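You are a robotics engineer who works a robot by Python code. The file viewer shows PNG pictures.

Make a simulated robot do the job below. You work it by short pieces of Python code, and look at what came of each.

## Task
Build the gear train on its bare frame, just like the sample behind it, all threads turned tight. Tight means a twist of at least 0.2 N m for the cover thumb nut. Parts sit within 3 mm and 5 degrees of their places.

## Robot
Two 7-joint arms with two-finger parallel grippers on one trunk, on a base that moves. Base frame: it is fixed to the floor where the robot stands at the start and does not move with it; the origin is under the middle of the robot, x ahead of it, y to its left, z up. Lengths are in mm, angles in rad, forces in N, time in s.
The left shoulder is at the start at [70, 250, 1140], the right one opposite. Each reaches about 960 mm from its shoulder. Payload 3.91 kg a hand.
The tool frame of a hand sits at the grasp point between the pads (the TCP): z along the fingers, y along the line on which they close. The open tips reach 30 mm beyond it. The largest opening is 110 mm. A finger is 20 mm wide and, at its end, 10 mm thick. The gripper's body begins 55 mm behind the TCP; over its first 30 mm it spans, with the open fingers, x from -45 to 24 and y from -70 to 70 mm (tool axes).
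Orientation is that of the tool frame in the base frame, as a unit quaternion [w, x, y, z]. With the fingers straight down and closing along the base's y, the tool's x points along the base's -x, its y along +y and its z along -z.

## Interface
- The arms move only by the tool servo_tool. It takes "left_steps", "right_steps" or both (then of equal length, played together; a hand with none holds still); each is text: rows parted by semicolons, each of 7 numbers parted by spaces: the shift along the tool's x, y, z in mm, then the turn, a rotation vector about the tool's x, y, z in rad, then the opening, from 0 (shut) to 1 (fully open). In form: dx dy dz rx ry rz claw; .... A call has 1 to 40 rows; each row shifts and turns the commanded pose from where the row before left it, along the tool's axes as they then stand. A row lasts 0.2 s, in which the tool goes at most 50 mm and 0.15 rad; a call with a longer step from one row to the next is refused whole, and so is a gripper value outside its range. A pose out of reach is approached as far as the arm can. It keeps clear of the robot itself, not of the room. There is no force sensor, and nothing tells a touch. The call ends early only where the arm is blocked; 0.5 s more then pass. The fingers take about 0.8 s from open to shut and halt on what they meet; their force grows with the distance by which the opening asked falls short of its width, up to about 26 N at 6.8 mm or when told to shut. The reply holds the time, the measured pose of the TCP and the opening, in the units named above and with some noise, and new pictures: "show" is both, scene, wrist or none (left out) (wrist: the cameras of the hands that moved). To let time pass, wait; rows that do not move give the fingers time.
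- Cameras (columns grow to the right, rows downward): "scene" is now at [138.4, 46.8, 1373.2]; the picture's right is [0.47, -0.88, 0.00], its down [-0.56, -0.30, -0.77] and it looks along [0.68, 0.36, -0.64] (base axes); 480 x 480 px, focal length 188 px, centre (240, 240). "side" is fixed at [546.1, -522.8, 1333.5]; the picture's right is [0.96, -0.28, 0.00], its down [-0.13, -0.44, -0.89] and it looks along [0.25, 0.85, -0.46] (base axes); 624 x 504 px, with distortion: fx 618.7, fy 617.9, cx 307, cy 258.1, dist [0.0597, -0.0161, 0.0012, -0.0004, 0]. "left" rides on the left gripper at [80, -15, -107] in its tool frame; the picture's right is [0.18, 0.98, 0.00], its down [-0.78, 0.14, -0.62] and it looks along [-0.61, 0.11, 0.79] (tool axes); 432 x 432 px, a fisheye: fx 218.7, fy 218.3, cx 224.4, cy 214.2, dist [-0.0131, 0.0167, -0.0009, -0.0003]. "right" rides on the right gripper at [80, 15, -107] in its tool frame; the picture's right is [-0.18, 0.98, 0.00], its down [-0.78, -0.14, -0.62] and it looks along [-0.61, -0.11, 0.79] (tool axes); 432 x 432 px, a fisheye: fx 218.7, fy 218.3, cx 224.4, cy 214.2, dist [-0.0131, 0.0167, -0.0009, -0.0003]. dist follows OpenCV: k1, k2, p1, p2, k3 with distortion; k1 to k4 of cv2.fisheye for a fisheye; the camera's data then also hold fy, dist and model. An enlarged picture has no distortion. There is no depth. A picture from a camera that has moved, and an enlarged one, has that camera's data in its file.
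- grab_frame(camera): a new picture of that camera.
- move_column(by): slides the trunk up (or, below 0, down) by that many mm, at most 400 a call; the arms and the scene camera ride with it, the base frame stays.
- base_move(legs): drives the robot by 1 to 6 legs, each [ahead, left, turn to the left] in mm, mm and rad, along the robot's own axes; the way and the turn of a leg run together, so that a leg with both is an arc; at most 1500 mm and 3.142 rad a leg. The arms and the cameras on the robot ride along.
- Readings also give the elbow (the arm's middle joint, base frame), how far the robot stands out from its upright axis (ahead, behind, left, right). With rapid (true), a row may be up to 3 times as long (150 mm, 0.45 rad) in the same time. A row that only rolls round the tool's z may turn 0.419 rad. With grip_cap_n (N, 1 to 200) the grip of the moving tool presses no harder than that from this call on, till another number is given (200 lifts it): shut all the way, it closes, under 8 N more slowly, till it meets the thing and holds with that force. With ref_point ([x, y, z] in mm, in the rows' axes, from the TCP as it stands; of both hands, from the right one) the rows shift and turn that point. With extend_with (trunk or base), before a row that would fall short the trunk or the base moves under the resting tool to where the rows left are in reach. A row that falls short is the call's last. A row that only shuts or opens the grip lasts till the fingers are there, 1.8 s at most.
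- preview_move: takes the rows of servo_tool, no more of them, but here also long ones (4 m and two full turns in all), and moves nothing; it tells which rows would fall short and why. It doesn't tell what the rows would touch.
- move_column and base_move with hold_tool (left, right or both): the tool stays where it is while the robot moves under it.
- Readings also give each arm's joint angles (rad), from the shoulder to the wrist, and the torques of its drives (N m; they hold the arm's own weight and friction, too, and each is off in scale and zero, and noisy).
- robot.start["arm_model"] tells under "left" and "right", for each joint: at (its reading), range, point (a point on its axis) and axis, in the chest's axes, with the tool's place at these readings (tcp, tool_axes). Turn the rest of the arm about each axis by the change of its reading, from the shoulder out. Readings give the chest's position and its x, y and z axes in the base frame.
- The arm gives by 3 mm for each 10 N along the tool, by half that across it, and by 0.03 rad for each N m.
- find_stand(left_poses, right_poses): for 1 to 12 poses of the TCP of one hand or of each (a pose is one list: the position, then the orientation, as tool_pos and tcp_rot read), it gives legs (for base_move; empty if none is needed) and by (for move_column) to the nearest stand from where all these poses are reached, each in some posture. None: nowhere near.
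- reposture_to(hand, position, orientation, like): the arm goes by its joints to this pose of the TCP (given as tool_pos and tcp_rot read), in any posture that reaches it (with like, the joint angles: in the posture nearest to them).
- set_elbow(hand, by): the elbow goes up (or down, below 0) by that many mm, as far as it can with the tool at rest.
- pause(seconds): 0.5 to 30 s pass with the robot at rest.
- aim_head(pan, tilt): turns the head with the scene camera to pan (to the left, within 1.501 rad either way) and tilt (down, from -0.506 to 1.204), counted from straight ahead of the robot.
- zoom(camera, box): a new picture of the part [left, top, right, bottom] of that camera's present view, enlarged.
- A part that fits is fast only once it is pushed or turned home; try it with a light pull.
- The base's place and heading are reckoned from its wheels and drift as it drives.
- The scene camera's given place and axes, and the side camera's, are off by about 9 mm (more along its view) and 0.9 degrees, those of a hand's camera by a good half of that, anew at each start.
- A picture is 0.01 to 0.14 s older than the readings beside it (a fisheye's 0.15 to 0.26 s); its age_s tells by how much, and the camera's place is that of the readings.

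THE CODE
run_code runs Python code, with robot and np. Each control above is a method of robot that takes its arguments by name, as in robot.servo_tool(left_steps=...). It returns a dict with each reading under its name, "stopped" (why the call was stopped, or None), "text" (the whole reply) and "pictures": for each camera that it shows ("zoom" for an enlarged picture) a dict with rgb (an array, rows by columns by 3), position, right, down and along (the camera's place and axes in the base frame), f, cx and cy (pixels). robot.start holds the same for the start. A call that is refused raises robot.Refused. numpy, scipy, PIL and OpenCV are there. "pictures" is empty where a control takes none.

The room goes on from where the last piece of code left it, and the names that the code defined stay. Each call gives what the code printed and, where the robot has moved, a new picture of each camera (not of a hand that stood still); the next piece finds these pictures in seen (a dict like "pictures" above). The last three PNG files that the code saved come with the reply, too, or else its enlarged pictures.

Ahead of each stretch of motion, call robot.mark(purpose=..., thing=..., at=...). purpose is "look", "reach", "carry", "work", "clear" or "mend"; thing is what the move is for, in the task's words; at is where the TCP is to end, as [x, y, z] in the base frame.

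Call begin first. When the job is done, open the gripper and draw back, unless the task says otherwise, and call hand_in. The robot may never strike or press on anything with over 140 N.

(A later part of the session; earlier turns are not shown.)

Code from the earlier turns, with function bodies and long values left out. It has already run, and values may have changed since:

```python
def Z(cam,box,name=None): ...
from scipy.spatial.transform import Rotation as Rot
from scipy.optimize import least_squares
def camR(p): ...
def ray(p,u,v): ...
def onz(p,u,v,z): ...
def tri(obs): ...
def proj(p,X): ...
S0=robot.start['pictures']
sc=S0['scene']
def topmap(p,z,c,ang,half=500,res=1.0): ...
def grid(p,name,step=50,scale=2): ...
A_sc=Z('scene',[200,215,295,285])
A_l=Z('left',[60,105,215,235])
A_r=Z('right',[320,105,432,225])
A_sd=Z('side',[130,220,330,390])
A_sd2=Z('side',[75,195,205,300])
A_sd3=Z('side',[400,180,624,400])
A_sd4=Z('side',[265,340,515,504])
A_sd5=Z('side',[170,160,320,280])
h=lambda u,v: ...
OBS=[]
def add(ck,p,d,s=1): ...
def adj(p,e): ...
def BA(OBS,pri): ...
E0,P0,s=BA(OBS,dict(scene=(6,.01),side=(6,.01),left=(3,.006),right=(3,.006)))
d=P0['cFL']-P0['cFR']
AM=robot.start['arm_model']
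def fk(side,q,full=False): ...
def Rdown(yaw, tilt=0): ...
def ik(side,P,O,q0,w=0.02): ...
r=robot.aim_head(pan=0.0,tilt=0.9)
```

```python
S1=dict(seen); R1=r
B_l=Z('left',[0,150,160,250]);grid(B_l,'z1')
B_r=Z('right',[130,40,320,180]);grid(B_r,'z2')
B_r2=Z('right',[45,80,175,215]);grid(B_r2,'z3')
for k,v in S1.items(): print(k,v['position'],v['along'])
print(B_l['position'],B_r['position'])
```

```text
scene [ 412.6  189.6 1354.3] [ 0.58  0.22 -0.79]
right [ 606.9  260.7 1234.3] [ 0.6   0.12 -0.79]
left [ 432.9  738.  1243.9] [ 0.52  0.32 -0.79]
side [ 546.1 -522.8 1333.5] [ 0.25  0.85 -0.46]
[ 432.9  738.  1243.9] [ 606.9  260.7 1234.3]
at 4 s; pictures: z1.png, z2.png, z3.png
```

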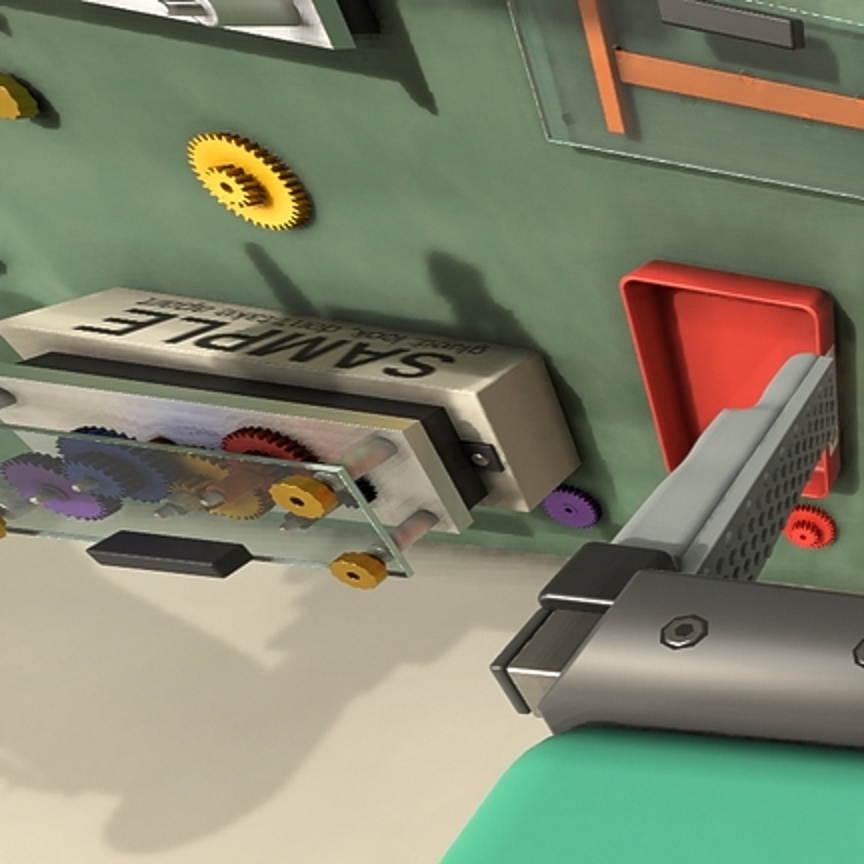

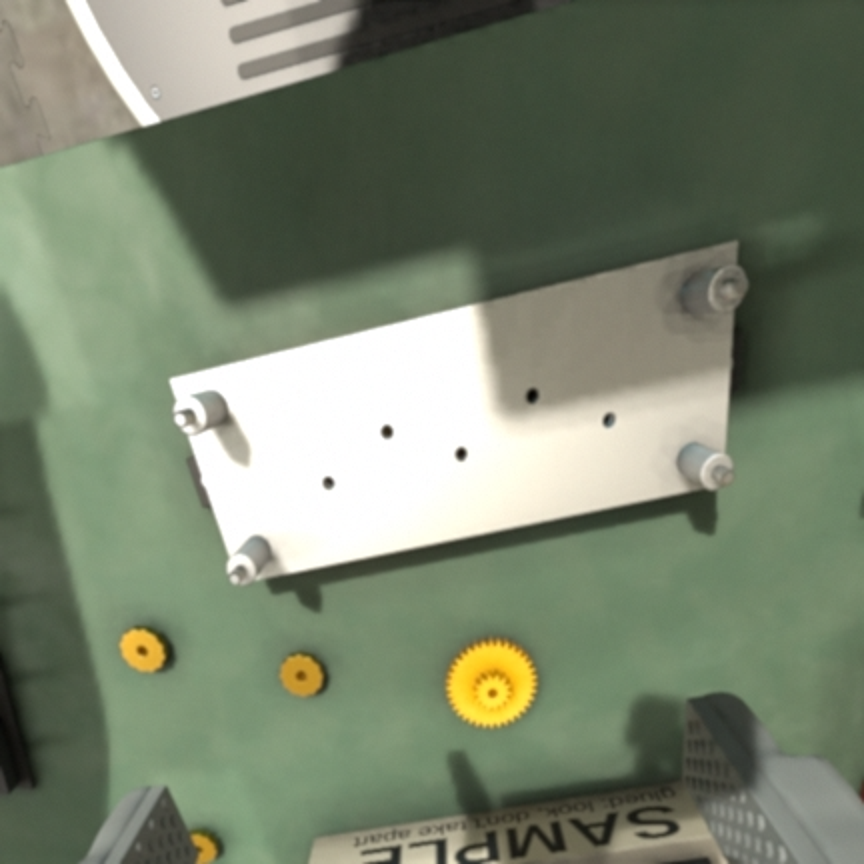

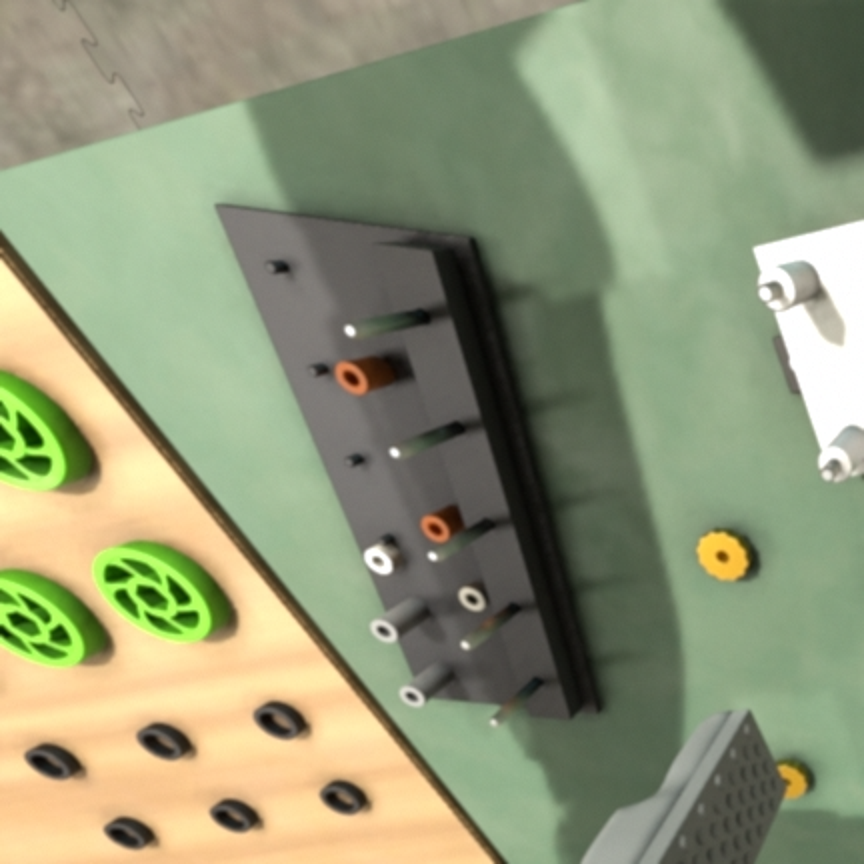

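```python
B_sc=Z('scene',[180,225,305,315]);grid(B_sc,'z1')
B_sc2=Z('scene',[300,230,385,315]);grid(B_sc2,'z2')
B_sc3=Z('scene',[125,165,225,265]);grid(B_sc3,'z3')
```

```text
at 4 s; pictures: z1.png, z2.png, z3.png
```

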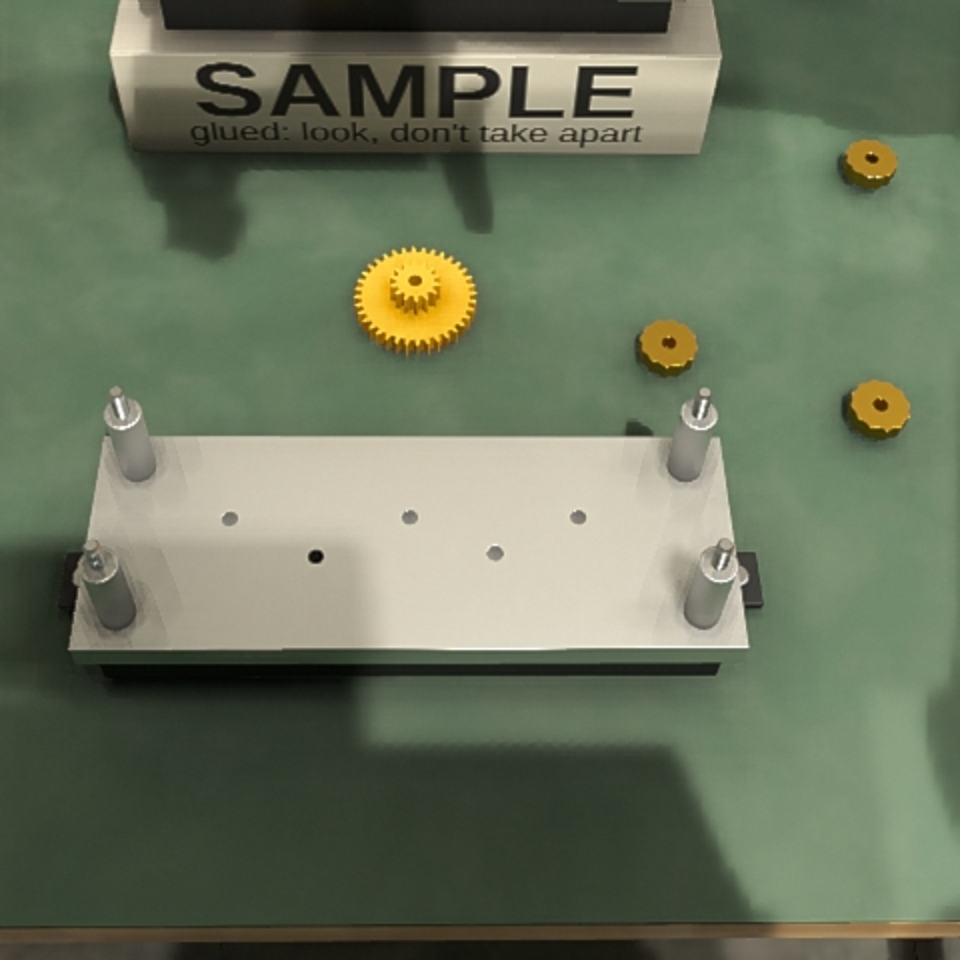

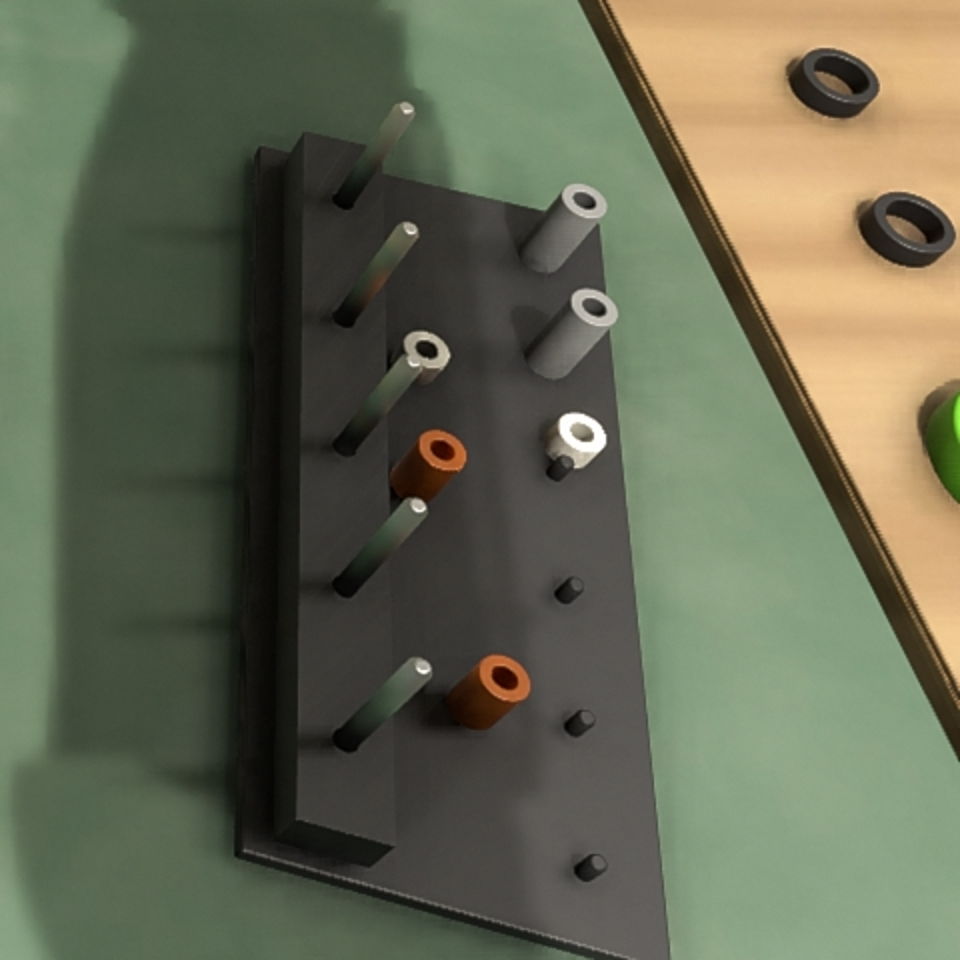

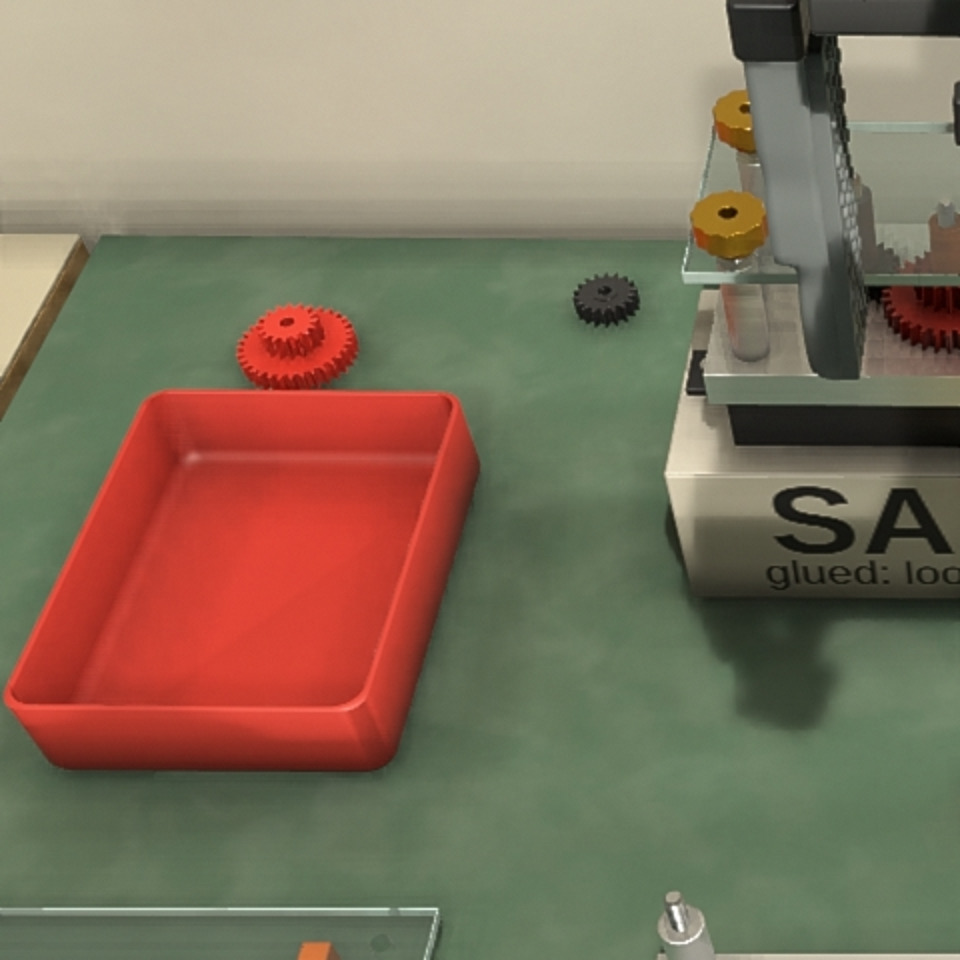

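```python
def lite(p): return {k:v for k,v in p.items() if k!='rgb'}
OB=[(n,c,lite(p),u,v,c+'0',0) for n,c,p,u,v in OBS]
def add2(ck,p,d,s,pid,ep=1):
    for n,(u,v) in d.items(): OB.append((n,ck,lite(p),u/s,v/s,pid,ep))
add2('scene',B_sc,dict(h1=(230,519),h2=(316,556.5),h3=(410,517.5),h4=(495.5,553),h5=(578.5,517),yel=(414.5,280.5),nA=(669,342.5),nB=(872,158),nC=(880.5,404.5),sFL=(91,544),sBL=(116,391),sBR=(705,393),sFR=(726,544),cFL=(68,650),cFR=(749,647),cBR=(721,436),cBL=(103,436),bx1=(133,152),bx2=(701,153),bx3=(110,54),bx4=(722,55)),2,'scene1')
add2('scene',B_sc2,dict(p1=(423,667),p2=(419,505.5),p3=(414,362),p4=(411,229),p5=(406,108),o1=(505,678),o2=(443,450),w1=(426,349),w2=(582,433),g1=(594,307),g2=(584,200.5)),2,'scene1')
add2('scene',B_sc3,dict(red=(287,322),blk=(604.5,290),snFL=(728,212),snBL=(746,109),sgFL=(682,272)),2,'scene1')
add2('right',B_r,dict(h1=(609,420),h2=(532,396),h3=(461,454),h4=(387,431.5),h5=(328.5,483),yel=(492,693),nA=(301,675.5),nC=(141.5,650.5),sFL=(733,286),sBL=(724,476),sBR=(236,577),sFR=(180,418),cFL=(739,241),cFR=(169,379)),2,'right1')
add2('right',B_r2,dict(p1=(350,330),p2=(395,452),p3=(433,556),p4=(466,645),p5=(494,721),o1=(350.5,378),o2=(435,528),w1=(472,599),w2=(378,560),g1=(383,630),g2=(411,696)),2,'right1')
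add2('left',B_l,dict(yel=(226,187),red=(809,538),pur=(571,511),snFL=(297,502),snBL=(353,575),bx1=(541,349),bx3=(479,393),bx2=(120,288),bx5=(582,473),bx6=(529,513)),2,'left1')
add2('side',A_sd4,dict(p1=(102.5,223),p2=(193.5,200),p3=(282.5,176.5),p4=(367,154.5),p5=(449,133.5),o1=(192.5,335),o2=(311,278),w1=(388,273.5),w2=(405,344),g1=(463,288),g2=(537,266.5)),1,'side0',0)
add2('side',A_sd5,dict(snFL=(560,44.5)),1,'side0',0)
def Tp(p,T):
    q=dict(p);Rz=Rot.from_euler('z',T[2]).as_matrix();c=np.array([640,280,0.])
    for k in('right','down','along'): q[k]=Rz@p[k]
    q['position']=Rz@(np.array(p['position'])-c)+c+[T[0],T[1],0];return q
PRI=dict(scene=(6,.01),side=(6,.01),left=(3,.006),right=(3,.006))
PN=dict(scene=(0.7,.002),side=(0.001,1e-6),left=(0.5,.0015),right=(0.5,.0015))
from collections import Counter,defaultdict
def BA2(OB,verbose=True):
    cnt=defaultdict(set)
    for o in OB: cnt[o[0]].add(o[5])
    O=[o for o in OB if len(cnt[o[0]])>1]
    names=sorted({o[0] for o in O});cks=list(PRI);pids=sorted({o[5] for o in O});pck={o[5]:o[1] for o in O}
    X0=[tri([(o[2],o[3],o[4]) for o in O if o[0]==m])[0] for m in names]
    ni=np.array([names.index(o[0]) for o in O]);ci=np.array([cks.index(o[1]) for o in O]);pi=np.array([pids.index(o[5]) for o in O]);ep=np.array([o[6]==0 for o in O])
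    Rs=np.array([camR(o[2]) for o in O]);Ps=np.array([o[2]['position'] for o in O]);F=np.array([o[2]['f'] for o in O])
    xy=np.array([(lambda c:c[:2]/c[2])(camR(o[2])@ray(o[2],o[3],o[4])) for o in O])
    n1=6*len(cks);n2=n1+6*len(pids);n3=n2+3
    w=np.r_[np.ravel([[PRI[c][0]]*3+[PRI[c][1]]*3 for c in cks]),np.ravel([[PN[pck[p]][0]]*3+[PN[pck[p]][1]]*3 for p in pids]),15,15,.03]
    c0=np.array([640,280,0.])
    def res(x):
        E=x[:n1].reshape(-1,6)[ci]+x[n1:n2].reshape(-1,6)[pi];T=x[n2:n3];X=x[n3:].reshape(-1,3)[ni]
        Rz=Rot.from_euler('z',T[2]).as_matrix()
        X=np.where(ep[:,None],(X-c0-[T[0],T[1],0])@Rz+c0,X)
        c=np.einsum('nij,nj->ni',Rs,X-Ps)-E[:,:3];c=Rot.from_rotvec(E[:,3:]).apply(c)
        return np.r_[((c[:,:2]/c[:,2:]-xy)*F[:,None]/0.7).ravel(),x[:n3]/w]
    s=least_squares(res,np.r_[np.zeros(n3),np.ravel(X0)],x_scale='jac')
    rr=np.linalg.norm(s.fun[:2*len(O)].reshape(-1,2),axis=1)*0.7
    if verbose: print('rms',np.sqrt(np.mean(rr**2)),[(O[i][0],O[i][5],round(rr[i],1)) for i in np.argsort(-rr)[:5]])
    return dict(zip(cks,s.x[:n1].reshape(-1,6))),dict(zip(pids,s.x[n1:n2].reshape(-1,6))),s.x[n2:n3],dict(zip(names,s.x[n3:].reshape(-1,3)))
E,EP,T,P=BA2(OB)
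for k in E: print(k,E[k][:3],E[k][3:]*1000)
print(T[:2],T[2]*1000)
d=P['cFL']-P['cFR']+P['cBL']-P['cBR'];TH=np.arctan2(-d[0],d[1]);C=(P['cFL']+P['cFR']+P['cBL']+P['cBR'])/4;print(TH,C)
ah=np.array([np.cos(TH),np.sin(TH),0]);lh=np.array([-np.sin(TH),np.cos(TH),0]);zh=np.array([0,0,1.]);C0=np.array([C[0],C[1],0])
def tf(X): X=np.array(X)-C0;return np.array([X@ah,X@lh,X[2]])
def W(a,l,z): return C0+a*ah+l*lh+z*zh
for k in P: print(k,tf(P[k]))
Bl=adj(B_l,E['left']+EP['left1'])
print('pur',tf(onz(Bl,571/2,511/2,811)),'box rear',tf(onz(Bl,582/2,473/2,803)))
Bs=adj(B_sc3,E['scene']+EP['scene1'])
print('edge',tf(onz(Bs,100/2,236/2,803)),tf(onz(Bs,680/2,240/2,803)))
```

```text
rms 0.5142033182795394 [('sFL', 'right1', np.float64(2.1)), ('cFL', 'right1', np.float64(1.5)), ('cFL', 'scene0', np.float64(1.5)), ('sBL', 'right1', np.float64(1.2)), ('sBR', 'left0', np.float64(1.1))]
scene [ 6.73  9.68 -0.43] [  1.31 -15.4    4.49]
side [-0.13  0.46  3.7 ] [-2.98 -2.16 -3.28]
left [ 0.55  0.09 -3.07] [ 5.01 -0.66 -0.49]
right [2.99 2.94 2.21] [ 2.31  6.31 -1.42]
[ 3.74 -1.19] -7.74265630290608
0.3760244359490429 [644.23 281.52 839.25]
blk [423.55 209.3  805.06]
blu [ 381.78 -228.68  817.66]
bx1 [235.68 144.6  799.04]
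bx2 [ 238.06 -145.88  797.56]
bx3 [237.84 144.86 866.09]
cBL [ 44.44 124.91 840.4 ]
cBR [  44.79 -125.62  838.75]
cFL [-44.44 125.72 838.9 ]
cFR [ -44.79 -125.01  838.93]
g1 [  74.47 -389.9   834.53]
g2 [ 112.72 -401.82  834.17]
h1 [  8.25  71.38 839.2 ]
h2 [ -7.98  36.96 839.18]
h3 [  8.75   1.13 838.99]
h4 [ -6.81 -32.04 839.09]
h5 [  8.66 -64.97 838.97]
nA [ 109.52 -114.28  812.45]
nB [ 221.63 -227.73  812.08]
nC [  76.67 -204.13  812.43]
nL [-76.1  230.58 814.16]
o1 [ -34.64 -328.39  825.73]
o2 [  32.98 -335.26  825.16]
p1 [ -49.79 -283.41  867.75]
p2 [  -6.84 -296.76  867.44]
p3 [  36.32 -310.08  867.22]
p4 [  79.36 -323.45  867.18]
p5 [ 122.68 -336.78  866.73]
red [385.18 343.27 816.72]
sBL [ 31.42 108.9  895.05]
sBR [  31.33 -108.87  894.17]
sFL [-30.8  108.77 895.12]
sFR [ -31.32 -108.95  894.57]
snBL [321.18 109.53 968.76]
snFL [260.44 108.84 968.61]
w1 [  72.67 -348.35  814.68]
w2 [  44.14 -384.34  814.81]
yel [140.03   0.22 818.8 ]
pur [393.89 128.47 811.  ] box rear [353.14 144.7  803.  ]
edge [464.08 457.02 803.  ] [464.22 180.09 803.  ]
at 4 s; pictures: none, as the robot has not moved
```

```python
C_sd=Z('side',[255,300,359,384]);grid(C_sd,'z1')
C_l=Z('left',[0,175,72,247]);grid(C_l,'z2')
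C_sc=Z('scene',[185,100,305,220]);grid(C_sc,'z3')
```

```text
at 4 s; pictures: z1.png, z2.png, z3.png
```

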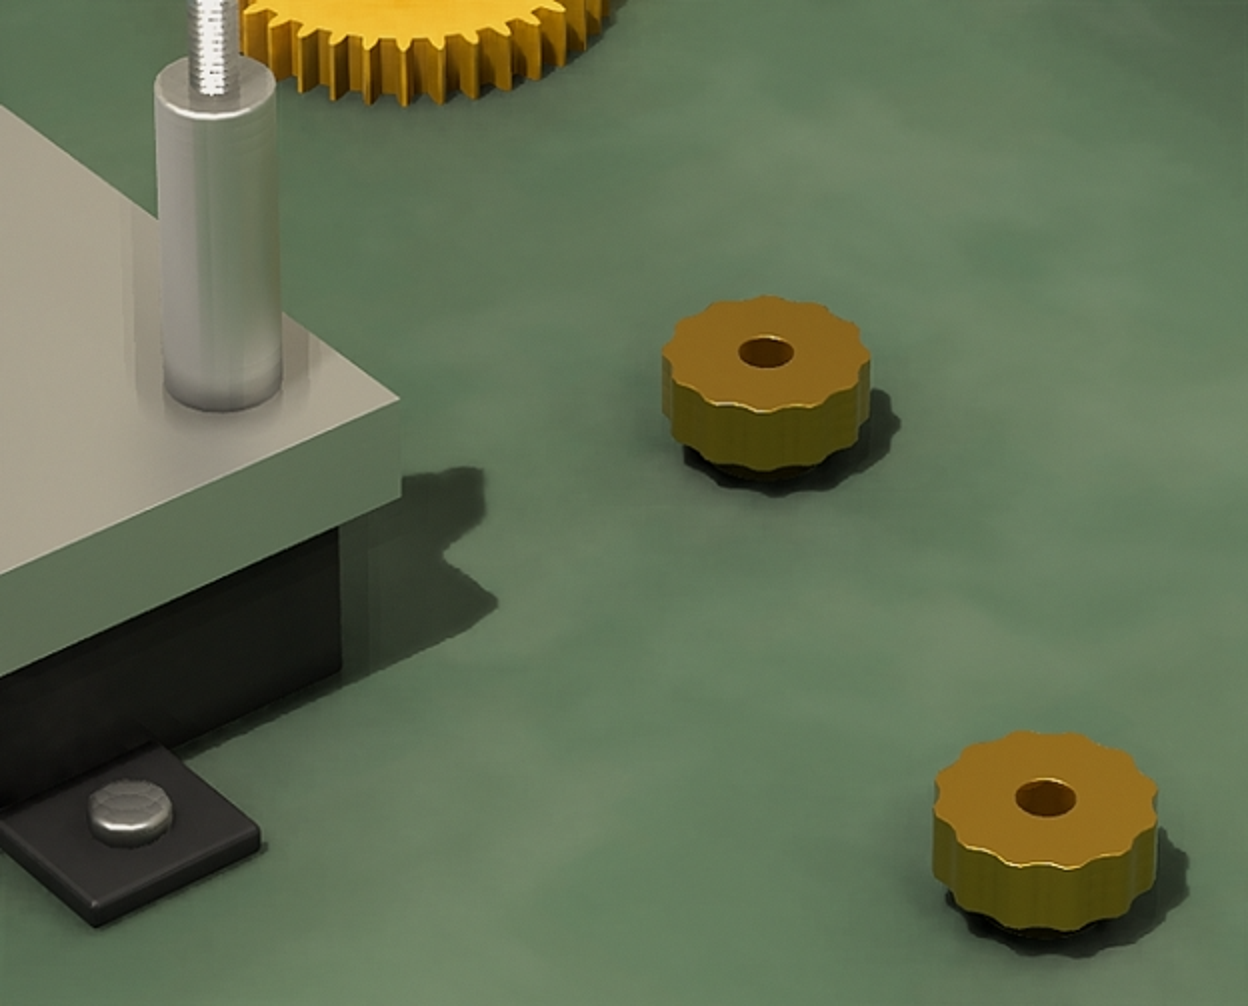

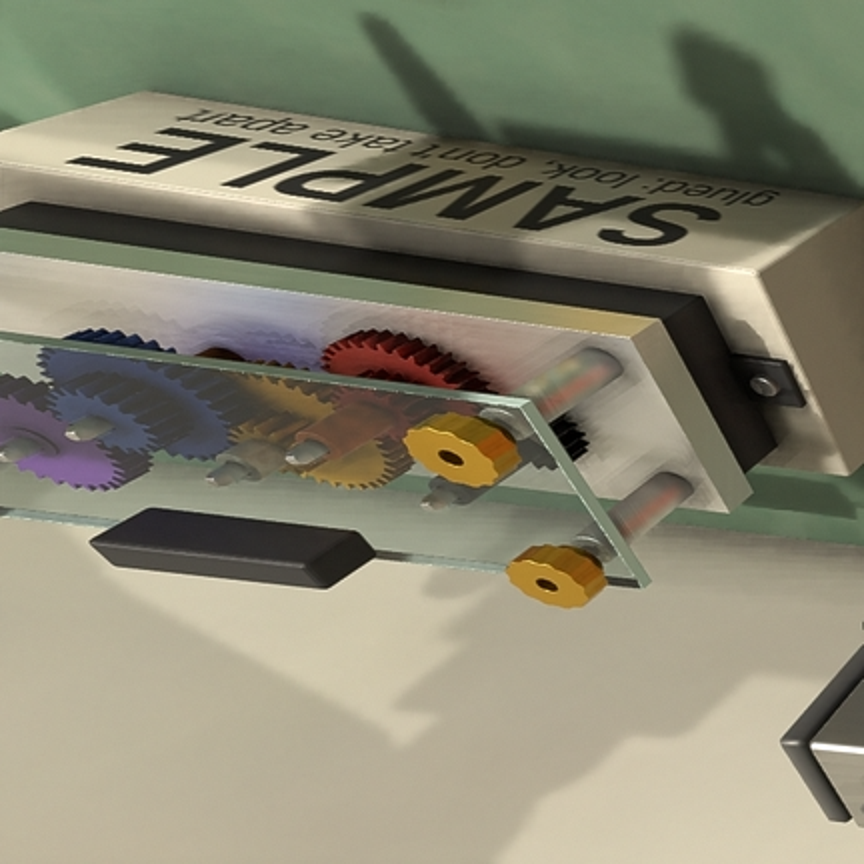

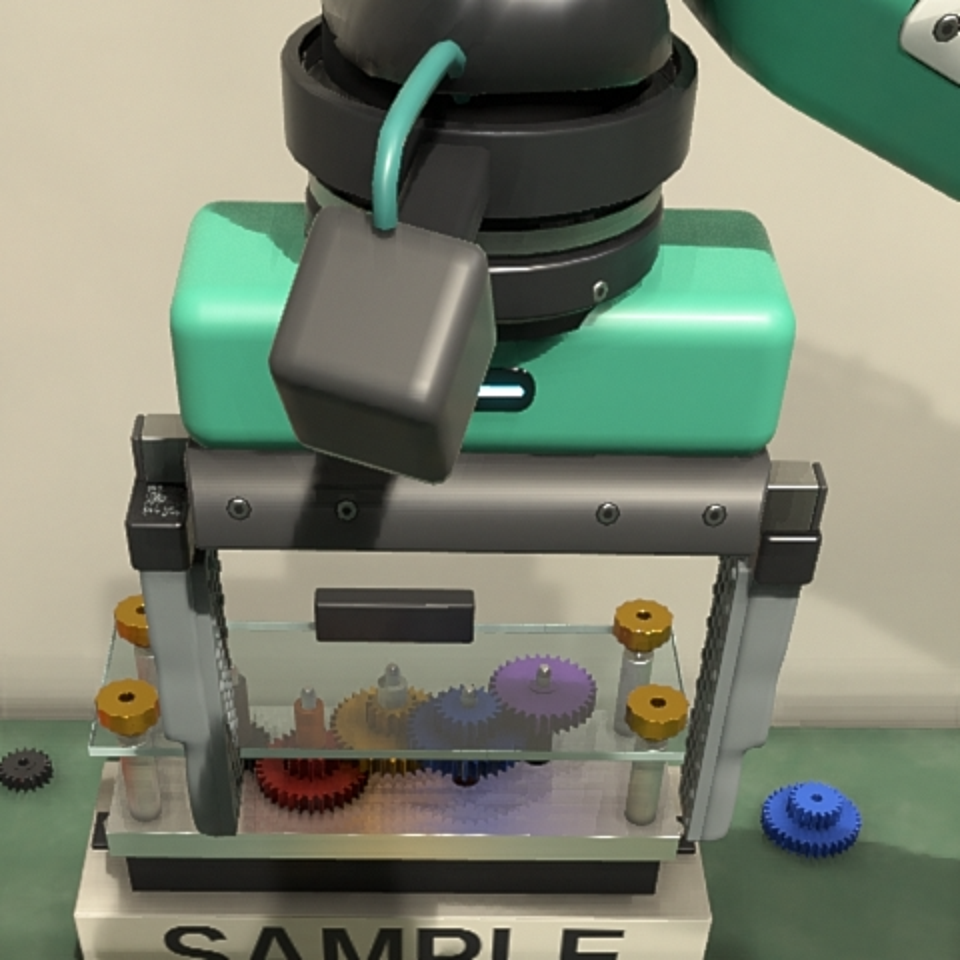

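```python
def cal(p,ck,pid=None,ep=1):
    e=E[ck]+(EP[pid] if pid in EP else 0)
    q=adj(p,e)
    return Tp(q,T) if (ep==0 or ck=='side') else q
def zat(p,u,v,XY):
    d=ray(p,u,v);o=np.array(p['position']);t=((np.array(XY[:2])-o[:2])@d[:2])/(d[:2]@d[:2]);X=o+t*d
    return round(X[2],2),round(np.linalg.norm(X[:2]-XY[:2]),2)
c=cal(C_sd,'side')
print('post top',zat(c,215/2,87/2,P['sBR']),'bottom',zat(c,223/2,379/2,P['sBR']))
print('post dia',119/2/c['f']*(camR(c)@(P['sBR']-c['position']))[2],'stud',47/2/c['f']*(camR(c)@(P['sBR']-c['position']))[2],'nut',208/2/c['f']*(camR(c)@(P['nA']-c['position']))[2],'nut hole',57/2/c['f']*(camR(c)@(P['nA']-c['position']))[2])
print('plate corner',zat(c,400/2,398/2,P['cBR']),zat(c,402/2,497/2,P['cBR']))
N=onz(c,1047/2,867/2,P['nC'][2]);print('knurl bottom',zat(c,1047/2,930/2,N))
# sample from first side zoom (box 316,165,420,249)
Zs=Z('side',[316,165,420,249]);cs=cal(Zs,'side');cc=cal(C_sc,'scene','scene1');cl=cal(C_l,'left','left1')
for n,obs in dict(t2=[(cs,153,122),(cc,308/2,692/2),(cl,291/2,458/2)],t3=[(cs,281,142),(cc,393/2,666/2),(cl,212/2,478/2)],t4=[(cs,322,189),(cc,468/2,689/2),(cl,72/2,434/2)],t5=[(cs,448,211),(cc,544/2,667/2)],t1=[(cs,118,77),(cl,425/2,505/2)],nFR=[(cs,465,256),(cc,658/2,704/2)],gFR=[(cs,469,346),(cc,696/2,750/2)],pFL=[(cc,108/2,833/2),(cl,659/2,319/2)],gFL=[(cc,89/2,747/2),(cl,526/2,399/2)],hd1=[(cs,255,39),(cc,316/2,597/2)],hd2=[(cs,457,96),(cc,474/2,590/2)]).items():
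    X,e=tri(obs);print(n,tf(X),e)
X=tri([(cs,465,256),(cc,658/2,704/2)])[0]
print('post bottom',zat(cs,453,463,X),'post top',zat(cs,460,327,X))
X=tri([(cs,153,122),(cc,308/2,692/2),(cl,291/2,458/2)])[0];print('orange top',zat(cs,152,147,X))
X=tri([(cs,322,189),(cc,468/2,689/2),(cl,72/2,434/2)])[0];print('blue top',zat(cs,321,216,X),'spacer bottom',zat(cs,315,347,X))
X=tri([(cs,281,142),(cc,393/2,666/2),(cl,212/2,478/2)])[0];print('white top',zat(cs,280,170,X))
X=tri([(cs,448,211),(cc,544/2,667/2)])[0];print('purple top',zat(cs,447,237,X),'spacer bottom',zat(cs,437,371,X))
c4=cal(A_sd4,'side')
print('block top',zat(c4,102,303,P['p1']),zat(c4,440,209,P['p5']),'plate',zat(c4,191,372,P['o1']),zat(c4,458,339,P['g1']),zat(c4,404,363,P['w2']))
```

```text
post top (np.float64(879.0), np.float64(0.19)) bottom (np.float64(838.69), np.float64(0.34))
post dia 13.602861538082859 stud 5.3725587587386086 nut 25.931803828277747 nut hole 7.106311626018421
plate corner (np.float64(839.14), np.float64(0.35)) (np.float64(825.12), np.float64(0.34))
knurl bottom (np.float64(803.6), np.float64(0.21))
t2 [282.41  36.04 956.41] [0.4 0.7 0.3]
t3 [299.14   0.29 956.7 ] [0.4 0.5 0.9]
t4 [283.94 -32.22 956.68] [0.2 0.2 0.2]
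t5 [299.54 -65.36 956.83] [0.2 0.2]
t1 [298.81  69.84 956.89] [0.1 0.1]
nFR [ 259.4  -109.57  968.11] [0.2 0.2]
gFR [ 246.42 -125.81  953.46] [1. 1.]
pFL [247.45 126.19 900.96] [4.7 4.7]
gFL [245.49 125.1  952.84] [1.6 1.6]
hd1 [320.41  33.64 975.16] [1.4 1.4]
hd2 [332.23 -35.19 973.34] [0. 0.]
post bottom (np.float64(909.92), np.float64(0.6)) post top (np.float64(948.65), np.float64(0.05))
orange top (np.float64(949.01), np.float64(0.2))
blue top (np.float64(948.76), np.float64(0.29)) spacer bottom (np.float64(909.4), np.float64(0.35))
white top (np.float64(948.69), np.float64(0.22))
purple top (np.float64(949.09), np.float64(0.09)) spacer bottom (np.float64(909.25), np.float64(0.28))
block top (np.float64(820.58), np.float64(0.33)) (np.float64(820.17), np.float64(0.21)) plate (np.float64(803.51), np.float64(0.05)) (np.float64(803.78), np.float64(0.9)) (np.float64(803.44), np.float64(0.61))
at 4 s; pictures: 042_zoom.png
```

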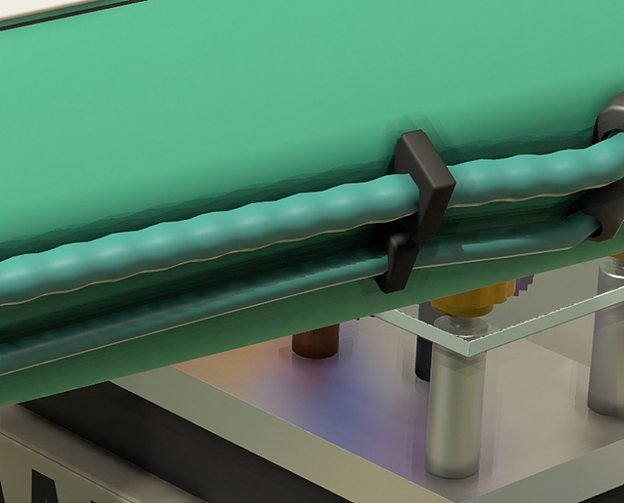

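```python
def q2R(q): return Rot.from_quat([q[1],q[2],q[3],q[0]]).as_matrix()
def R2q(R): x,y,z,w=Rot.from_matrix(R).as_quat();return [w,x,y,z]
def RD(yaw=0,tilt=0): return Rdown(TH+yaw,tilt)
CAMN={}
for hnd,sy in(('left',-15),('right',15)):
    p=S0[hnd];Rt=q2R(robot.start[hnd+'_tcp_rot']);print(hnd,Rt.T@(p['position']-robot.start[hnd+'_tool_pos']),(camR(p)@Rt).round(4).tolist())
    p=S1[hnd];Rt=q2R(R1[hnd+'_tcp_rot']);print(hnd,Rt.T@(p['position']-R1[hnd+'_tool_pos']),(camR(p)@Rt).round(4).tolist())
cmd={h_:[np.array(R1[h_+'_tool_pos']),q2R(R1[h_+'_tcp_rot']),1.0] for h_ in('left','right')}
LOG=[]
def plan(start,wps,v=42,wr=0.13,blend=30,ease=True,vend=None):
    # wps: (pos,R,claw). corners are rounded; returns sampled poses, one per row
    pts=[start]+[[np.array(w[0],float),w[1],w[2]] for w in wps]
    L=[max(np.linalg.norm(b[0]-a[0]),Rot.from_matrix(a[1].T@b[1]).magnitude()*v/wr,1e-3) for a,b in zip(pts,pts[1:])]
    S=np.r_[0,np.cumsum(L)]
    def lin(s):
        i=min(max(np.searchsorted(S,s)-1,0),len(L)-1);t=(s-S[i])/L[i];a,b=pts[i],pts[i+1]
        return [a[0]+(b[0]-a[0])*t,a[1]@Rot.from_rotvec(Rot.from_matrix(a[1].T@b[1]).as_rotvec()*t).as_matrix(),a[2]+(b[2]-a[2])*t]
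    def at(s):
        o=lin(s)
        for i in range(1,len(L)):
            b=min(blend,L[i-1]/2,L[i]/2)
            if abs(s-S[i])<b:
                t=(s-S[i]+b)/(2*b);o[0]=(1-t)**2*lin(S[i]-b)[0]+2*t*(1-t)*pts[i][0]+t*t*lin(S[i]+b)[0]
        return o
    n=max(1,int(np.ceil(S[-1]/v)))
    while True:
        w=np.ones(n)
        if ease and n>1:
            for i,f in enumerate((.4,.75)):
                if i<n: w[i]=min(w[i],f)
            for i,f in enumerate((.25,.5,.8)):
                if i<n: w[n-1-i]=min(w[n-1-i],f)
        if (w/w.sum()).max()*S[-1]<=v+1e-6: break
        n+=1
    return [at(s) for s in np.cumsum(w/w.sum())*S[-1]]
def rows_of(start,poses):
    out=[];p,R=start[0],start[1]
    for P_,R_,c in poses:
        out.append(' '.join('%.3f'%x for x in R.T@(P_-p))+' '+' '.join('%.5f'%x for x in Rot.from_matrix(R.T@R_).as_rotvec())+' %.4f'%np.clip(c,0,1));p,R=P_,R_
    return '; '.join(out)
def meas(r,hnd): return np.array(r[hnd+'_tool_pos']),q2R(r[hnd+'_tcp_rot'])
def report(r,hnd):
    p,R=meas(r,hnd)
    print(hnd,'t',r['t'],'stop',r['stopped'],'meas',tf(p),'cmd',tf(cmd[hnd][0]),'rot err mrad',Rot.from_matrix(R@cmd[hnd][1].T).as_rotvec()@np.array([ah,lh,zh]).T*1000,'w',r[hnd+'_grip_width'])
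    print('   q',np.array(r[hnd+'_joint angles']),'tau',np.array(r[hnd+'_joint torques']),'elbow',tf(r[hnd+'_elbow']))
def run(seqs,show='none',**kw):
    global last
    n=max(len(s) for s in seqs.values());seqs={k:list(s)+[s[-1]]*(n-len(s)) for k,s in seqs.items()}
    for i in range(0,n,40):
        args={k+'_steps':rows_of(cmd[k],s[i:i+40]) for k,s in seqs.items()}
        r=robot.servo_tool(show=show,**args,**kw);last=r
        for k,s in seqs.items(): cmd[k]=[np.array(s[i:i+40][-1][0]),s[i:i+40][-1][1],s[i:i+40][-1][2]]
        LOG.append(({k:v for k,v in r.items() if k!='pictures'},{k:list(v) for k,v in cmd.items()}))
        if r['stopped']: print('STOPPED',r['text']);break
    for k in seqs: report(r,k)
    return r
def go(hnd,wps,show='none',kw={},**k): return run({hnd:plan(cmd[hnd],wps,**k)},show,**kw)
def prev(hnd,wps,start=None):
    r=robot.preview_move(**{hnd+'_steps':rows_of(cmd[hnd],plan(cmd[hnd],wps)[:40])});print(r['text'])
CL=lambda mm:mm/110
a,l,z=tf(P['p1'])
prev('right',[(W(a,l,970),RD(),CL(30)),(W(a,l,870),RD(),CL(24)),(W(a,l,940),RD(),CL(24)),(W(8,71,940),RD(),CL(24)),(W(8,71,890),RD(),CL(24))])
```

```text
left [  78.6   -16.51 -105.37] [[0.1774, 0.9841, -0.0019], [-0.7765, 0.1388, -0.6147], [-0.6047, 0.1106, 0.7888]]
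left [  79.86  -16.01 -105.54] [[0.1789, 0.9838, 0.0008], [-0.7767, 0.1419, -0.6137], [-0.6038, 0.109, 0.7896]]
right [  81.5   14.7 -107.8] [[-0.1778, 0.9841, 0.0007], [-0.7765, -0.14, -0.6144], [-0.6045, -0.1098, 0.789]]
right [  78.56   14.7  -106.4 ] [[-0.1781, 0.984, -0.0004], [-0.7765, -0.1408, -0.6143], [-0.6045, -0.109, 0.789]]
right hand would fall short: row 9 (row 9: joint 4 at its end (1 is at the shoulder); short by 35.0 mm and 0.0 rad; another posture of the arm reaches the last pose; with extend_with the robot looks for a place from which the rows are in reach)
at 4 s; pictures: scene, side
```

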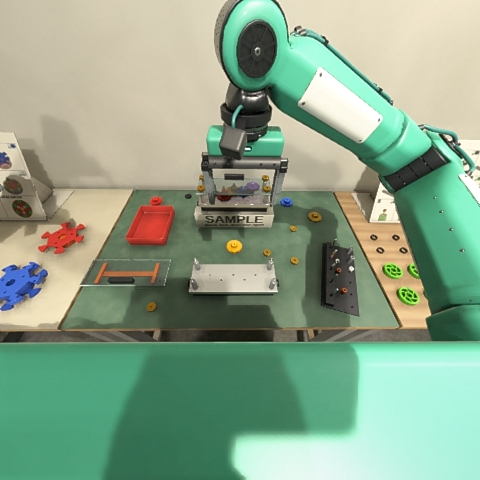

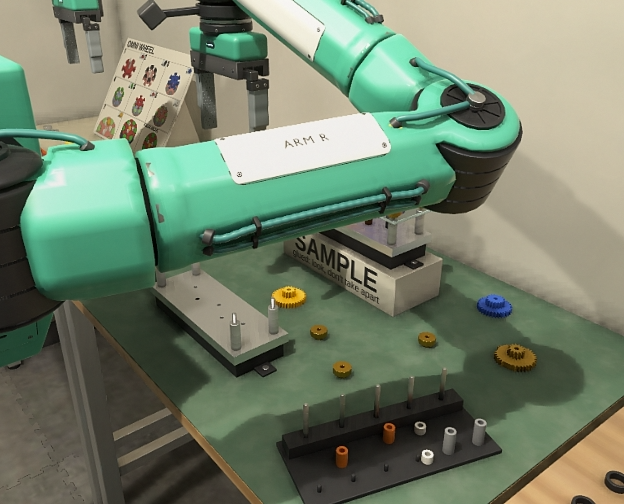

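```python
for n in('p1','p2','p3'):
  for hz in(930,900):
    a,l,z=tf(P[n]);print(n,hz)
    prev('right',[(W(a,l,hz),RD(),CL(30)),(W(a,l,870),RD(),CL(24)),(W(a,l,935),RD(),CL(24)),(W(8,71,960),RD(),CL(24)),(W(8,71,890),RD(),CL(24))])
print(tf(R1['chest position']))
```

```text
p1 930
right hand would fall short: row 9 (row 9: joint 4 at its end (1 is at the shoulder); short by 20.0 mm and 0.0 rad; another posture of the arm reaches the last pose; with extend_with the robot looks for a place from which the rows are in reach)
p1 900
right hand would fall short: row 12 (row 12: joint 4 at its end (1 is at the shoulder); short by 35.0 mm and 0.0 rad; another posture of the arm reaches the last pose; with extend_with the robot looks for a place from which the rows are in reach)
p2 930
every row is in reach
p2 900
every row is in reach
p3 930
every row is in reach
p3 900
every row is in reach
[-382.87   -0.24 1139.9 ]
at 4 s; pictures: scene, side
```

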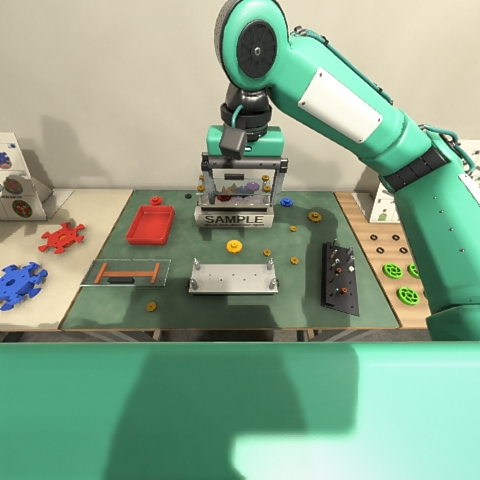

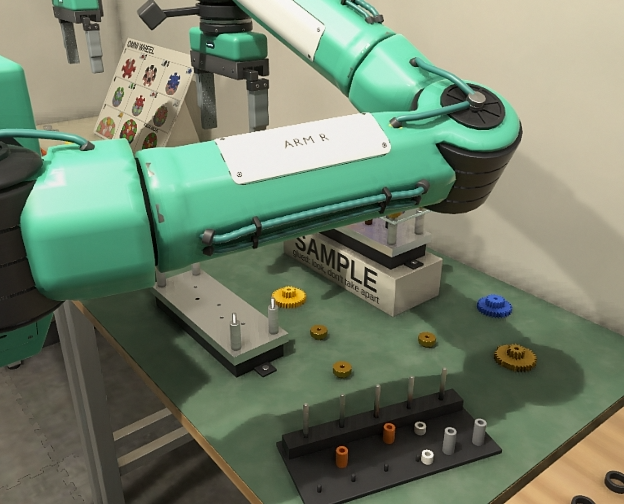

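```python
a,l,z=tf(P['p1'])
robot.mark(purpose='reach',thing='shaft',at=list(W(a,l,872)))
r=robot.move_column(by=130,hold_tool='both');print(r['text'])
cmd={h_:[np.array(r[h_+'_tool_pos']),q2R(r[h_+'_tcp_rot']),1.0] for h_ in('left','right')}
prev('right',[(W(a,l,940),RD(),CL(30)),(W(a,l,870),RD(),CL(24)),(W(a,l,945),RD(),CL(24)),(W(8,71,960),RD(),CL(24)),(W(8,71,890),RD(),CL(24))])
```

```text
t: 6.5
left_tool_pos: [502.3, 780.6, 1137.2]
left_tcp_rot: [0.0, -0.184, 0.983, -0.001]
left_grip_width: 110.0
left_joint angles: [0.119, 1.721, -0.061, 1.984, 1.731, -1.564, 0.4]
left_joint torques: [9.79, 17.08, 5.31, 0.15, 0.1, -0.16, 0.11]
left_elbow: [127.1, 770.5, 1327.2]
right_tool_pos: [687.1, 277.5, 1126.5]
right_tcp_rot: [0.0, -0.184, 0.983, -0.001]
right_grip_width: 109.7
right_joint angles: [1.393, 0.353, -1.246, 2.086, 1.55, -1.88, 1.702]
right_joint torques: [29.31, -1.08, 8.75, 1.3, -0.12, 0.03, -0.15]
right_elbow: [834.5, -48.4, 1205.7]
trunk travel left (down, up): [-705.0, 235.0]
robot x, y, heading: [285.5, 133.5, 0.369]
stands out: [515.0, 290.0, 722.0, 441.0]
chest position: [288.4, 142.1, 1267.4]
chest axes: [[0.9324, 0.3615, -0.0031], [-0.3615, 0.9324, -0.0017], [0.0023, 0.0027, 1.0]]
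head pan, tilt: [0.0, 0.901]
every row is in reach
at 6 s; pictures: scene, side
```

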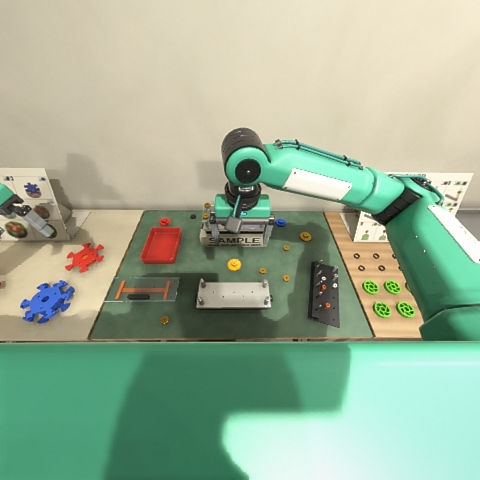

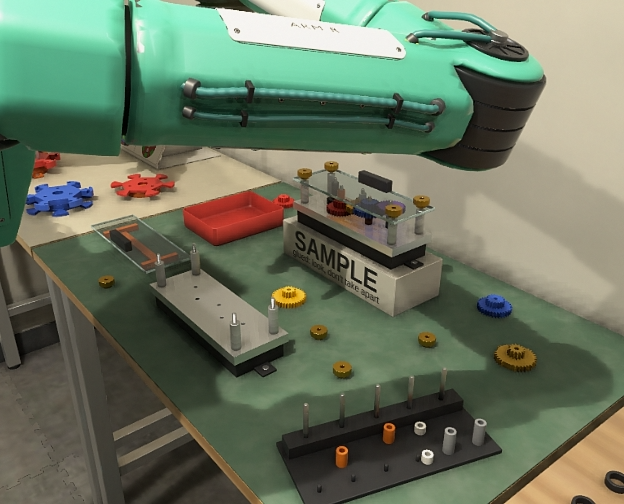

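```python
r=go('right',[(W(a,l,960),RD(),CL(30)),(W(a,l,912),RD(),CL(26))],show='wrist')
def ZH(hnd,X,half=40,name=None,cam=None):
    cam=cam or hnd
    p=robot.grab_frame(camera=cam)['pictures'][cam]
    u,v=proj(cal(p,cam),X);asp=624/504 if cam=='side' else 1
    H,Wd=p['rgb'].shape[:2]
    u=np.clip(u,half*asp,Wd-half*asp);v=np.clip(v,half,H-half)
    z=Z(cam,[u-half*asp,v-half,u+half*asp,v+half])
    if name: grid(z,name)
    return z
D_r=ZH('right',W(a,l,875),60,'z1')
D_sd=ZH('right',W(a,l,875),42,'z2','side')
for n in('p1','p2','p3','o1','o2'): print(n,2*proj(cal(D_r,'right'),P[n]))
print(r['pictures']['right']['position'],D_r['position'],r['right_tool_pos'])
```

```text
right t 10.1 stop None meas [ -50.72 -286.62  914.7 ] cmd [ -49.79 -283.41  912.  ] rot err mrad [ 2.71  3.55 -3.98] w 26.4
   q [ 1.05  1.22 -1.61  2.41  1.06 -1.36  1.24] tau [15.85  6.97  7.13  6.02 -0.15  0.01 -0.18] elbow [-189.21 -624.04 1192.1 ]
p1 [431.19 433.36]
p2 [394.43 727.17]
p3 [367.27 949.81]
o1 [160.81 448.06]
o2 [237.02 784.12]
[ 623.7  -18.  1022.3] [ 623.7  -18.  1022.3] [702.3, -3.7, 914.7]
at 10 s; pictures: scene, right, side, z1.png, z2.png
```

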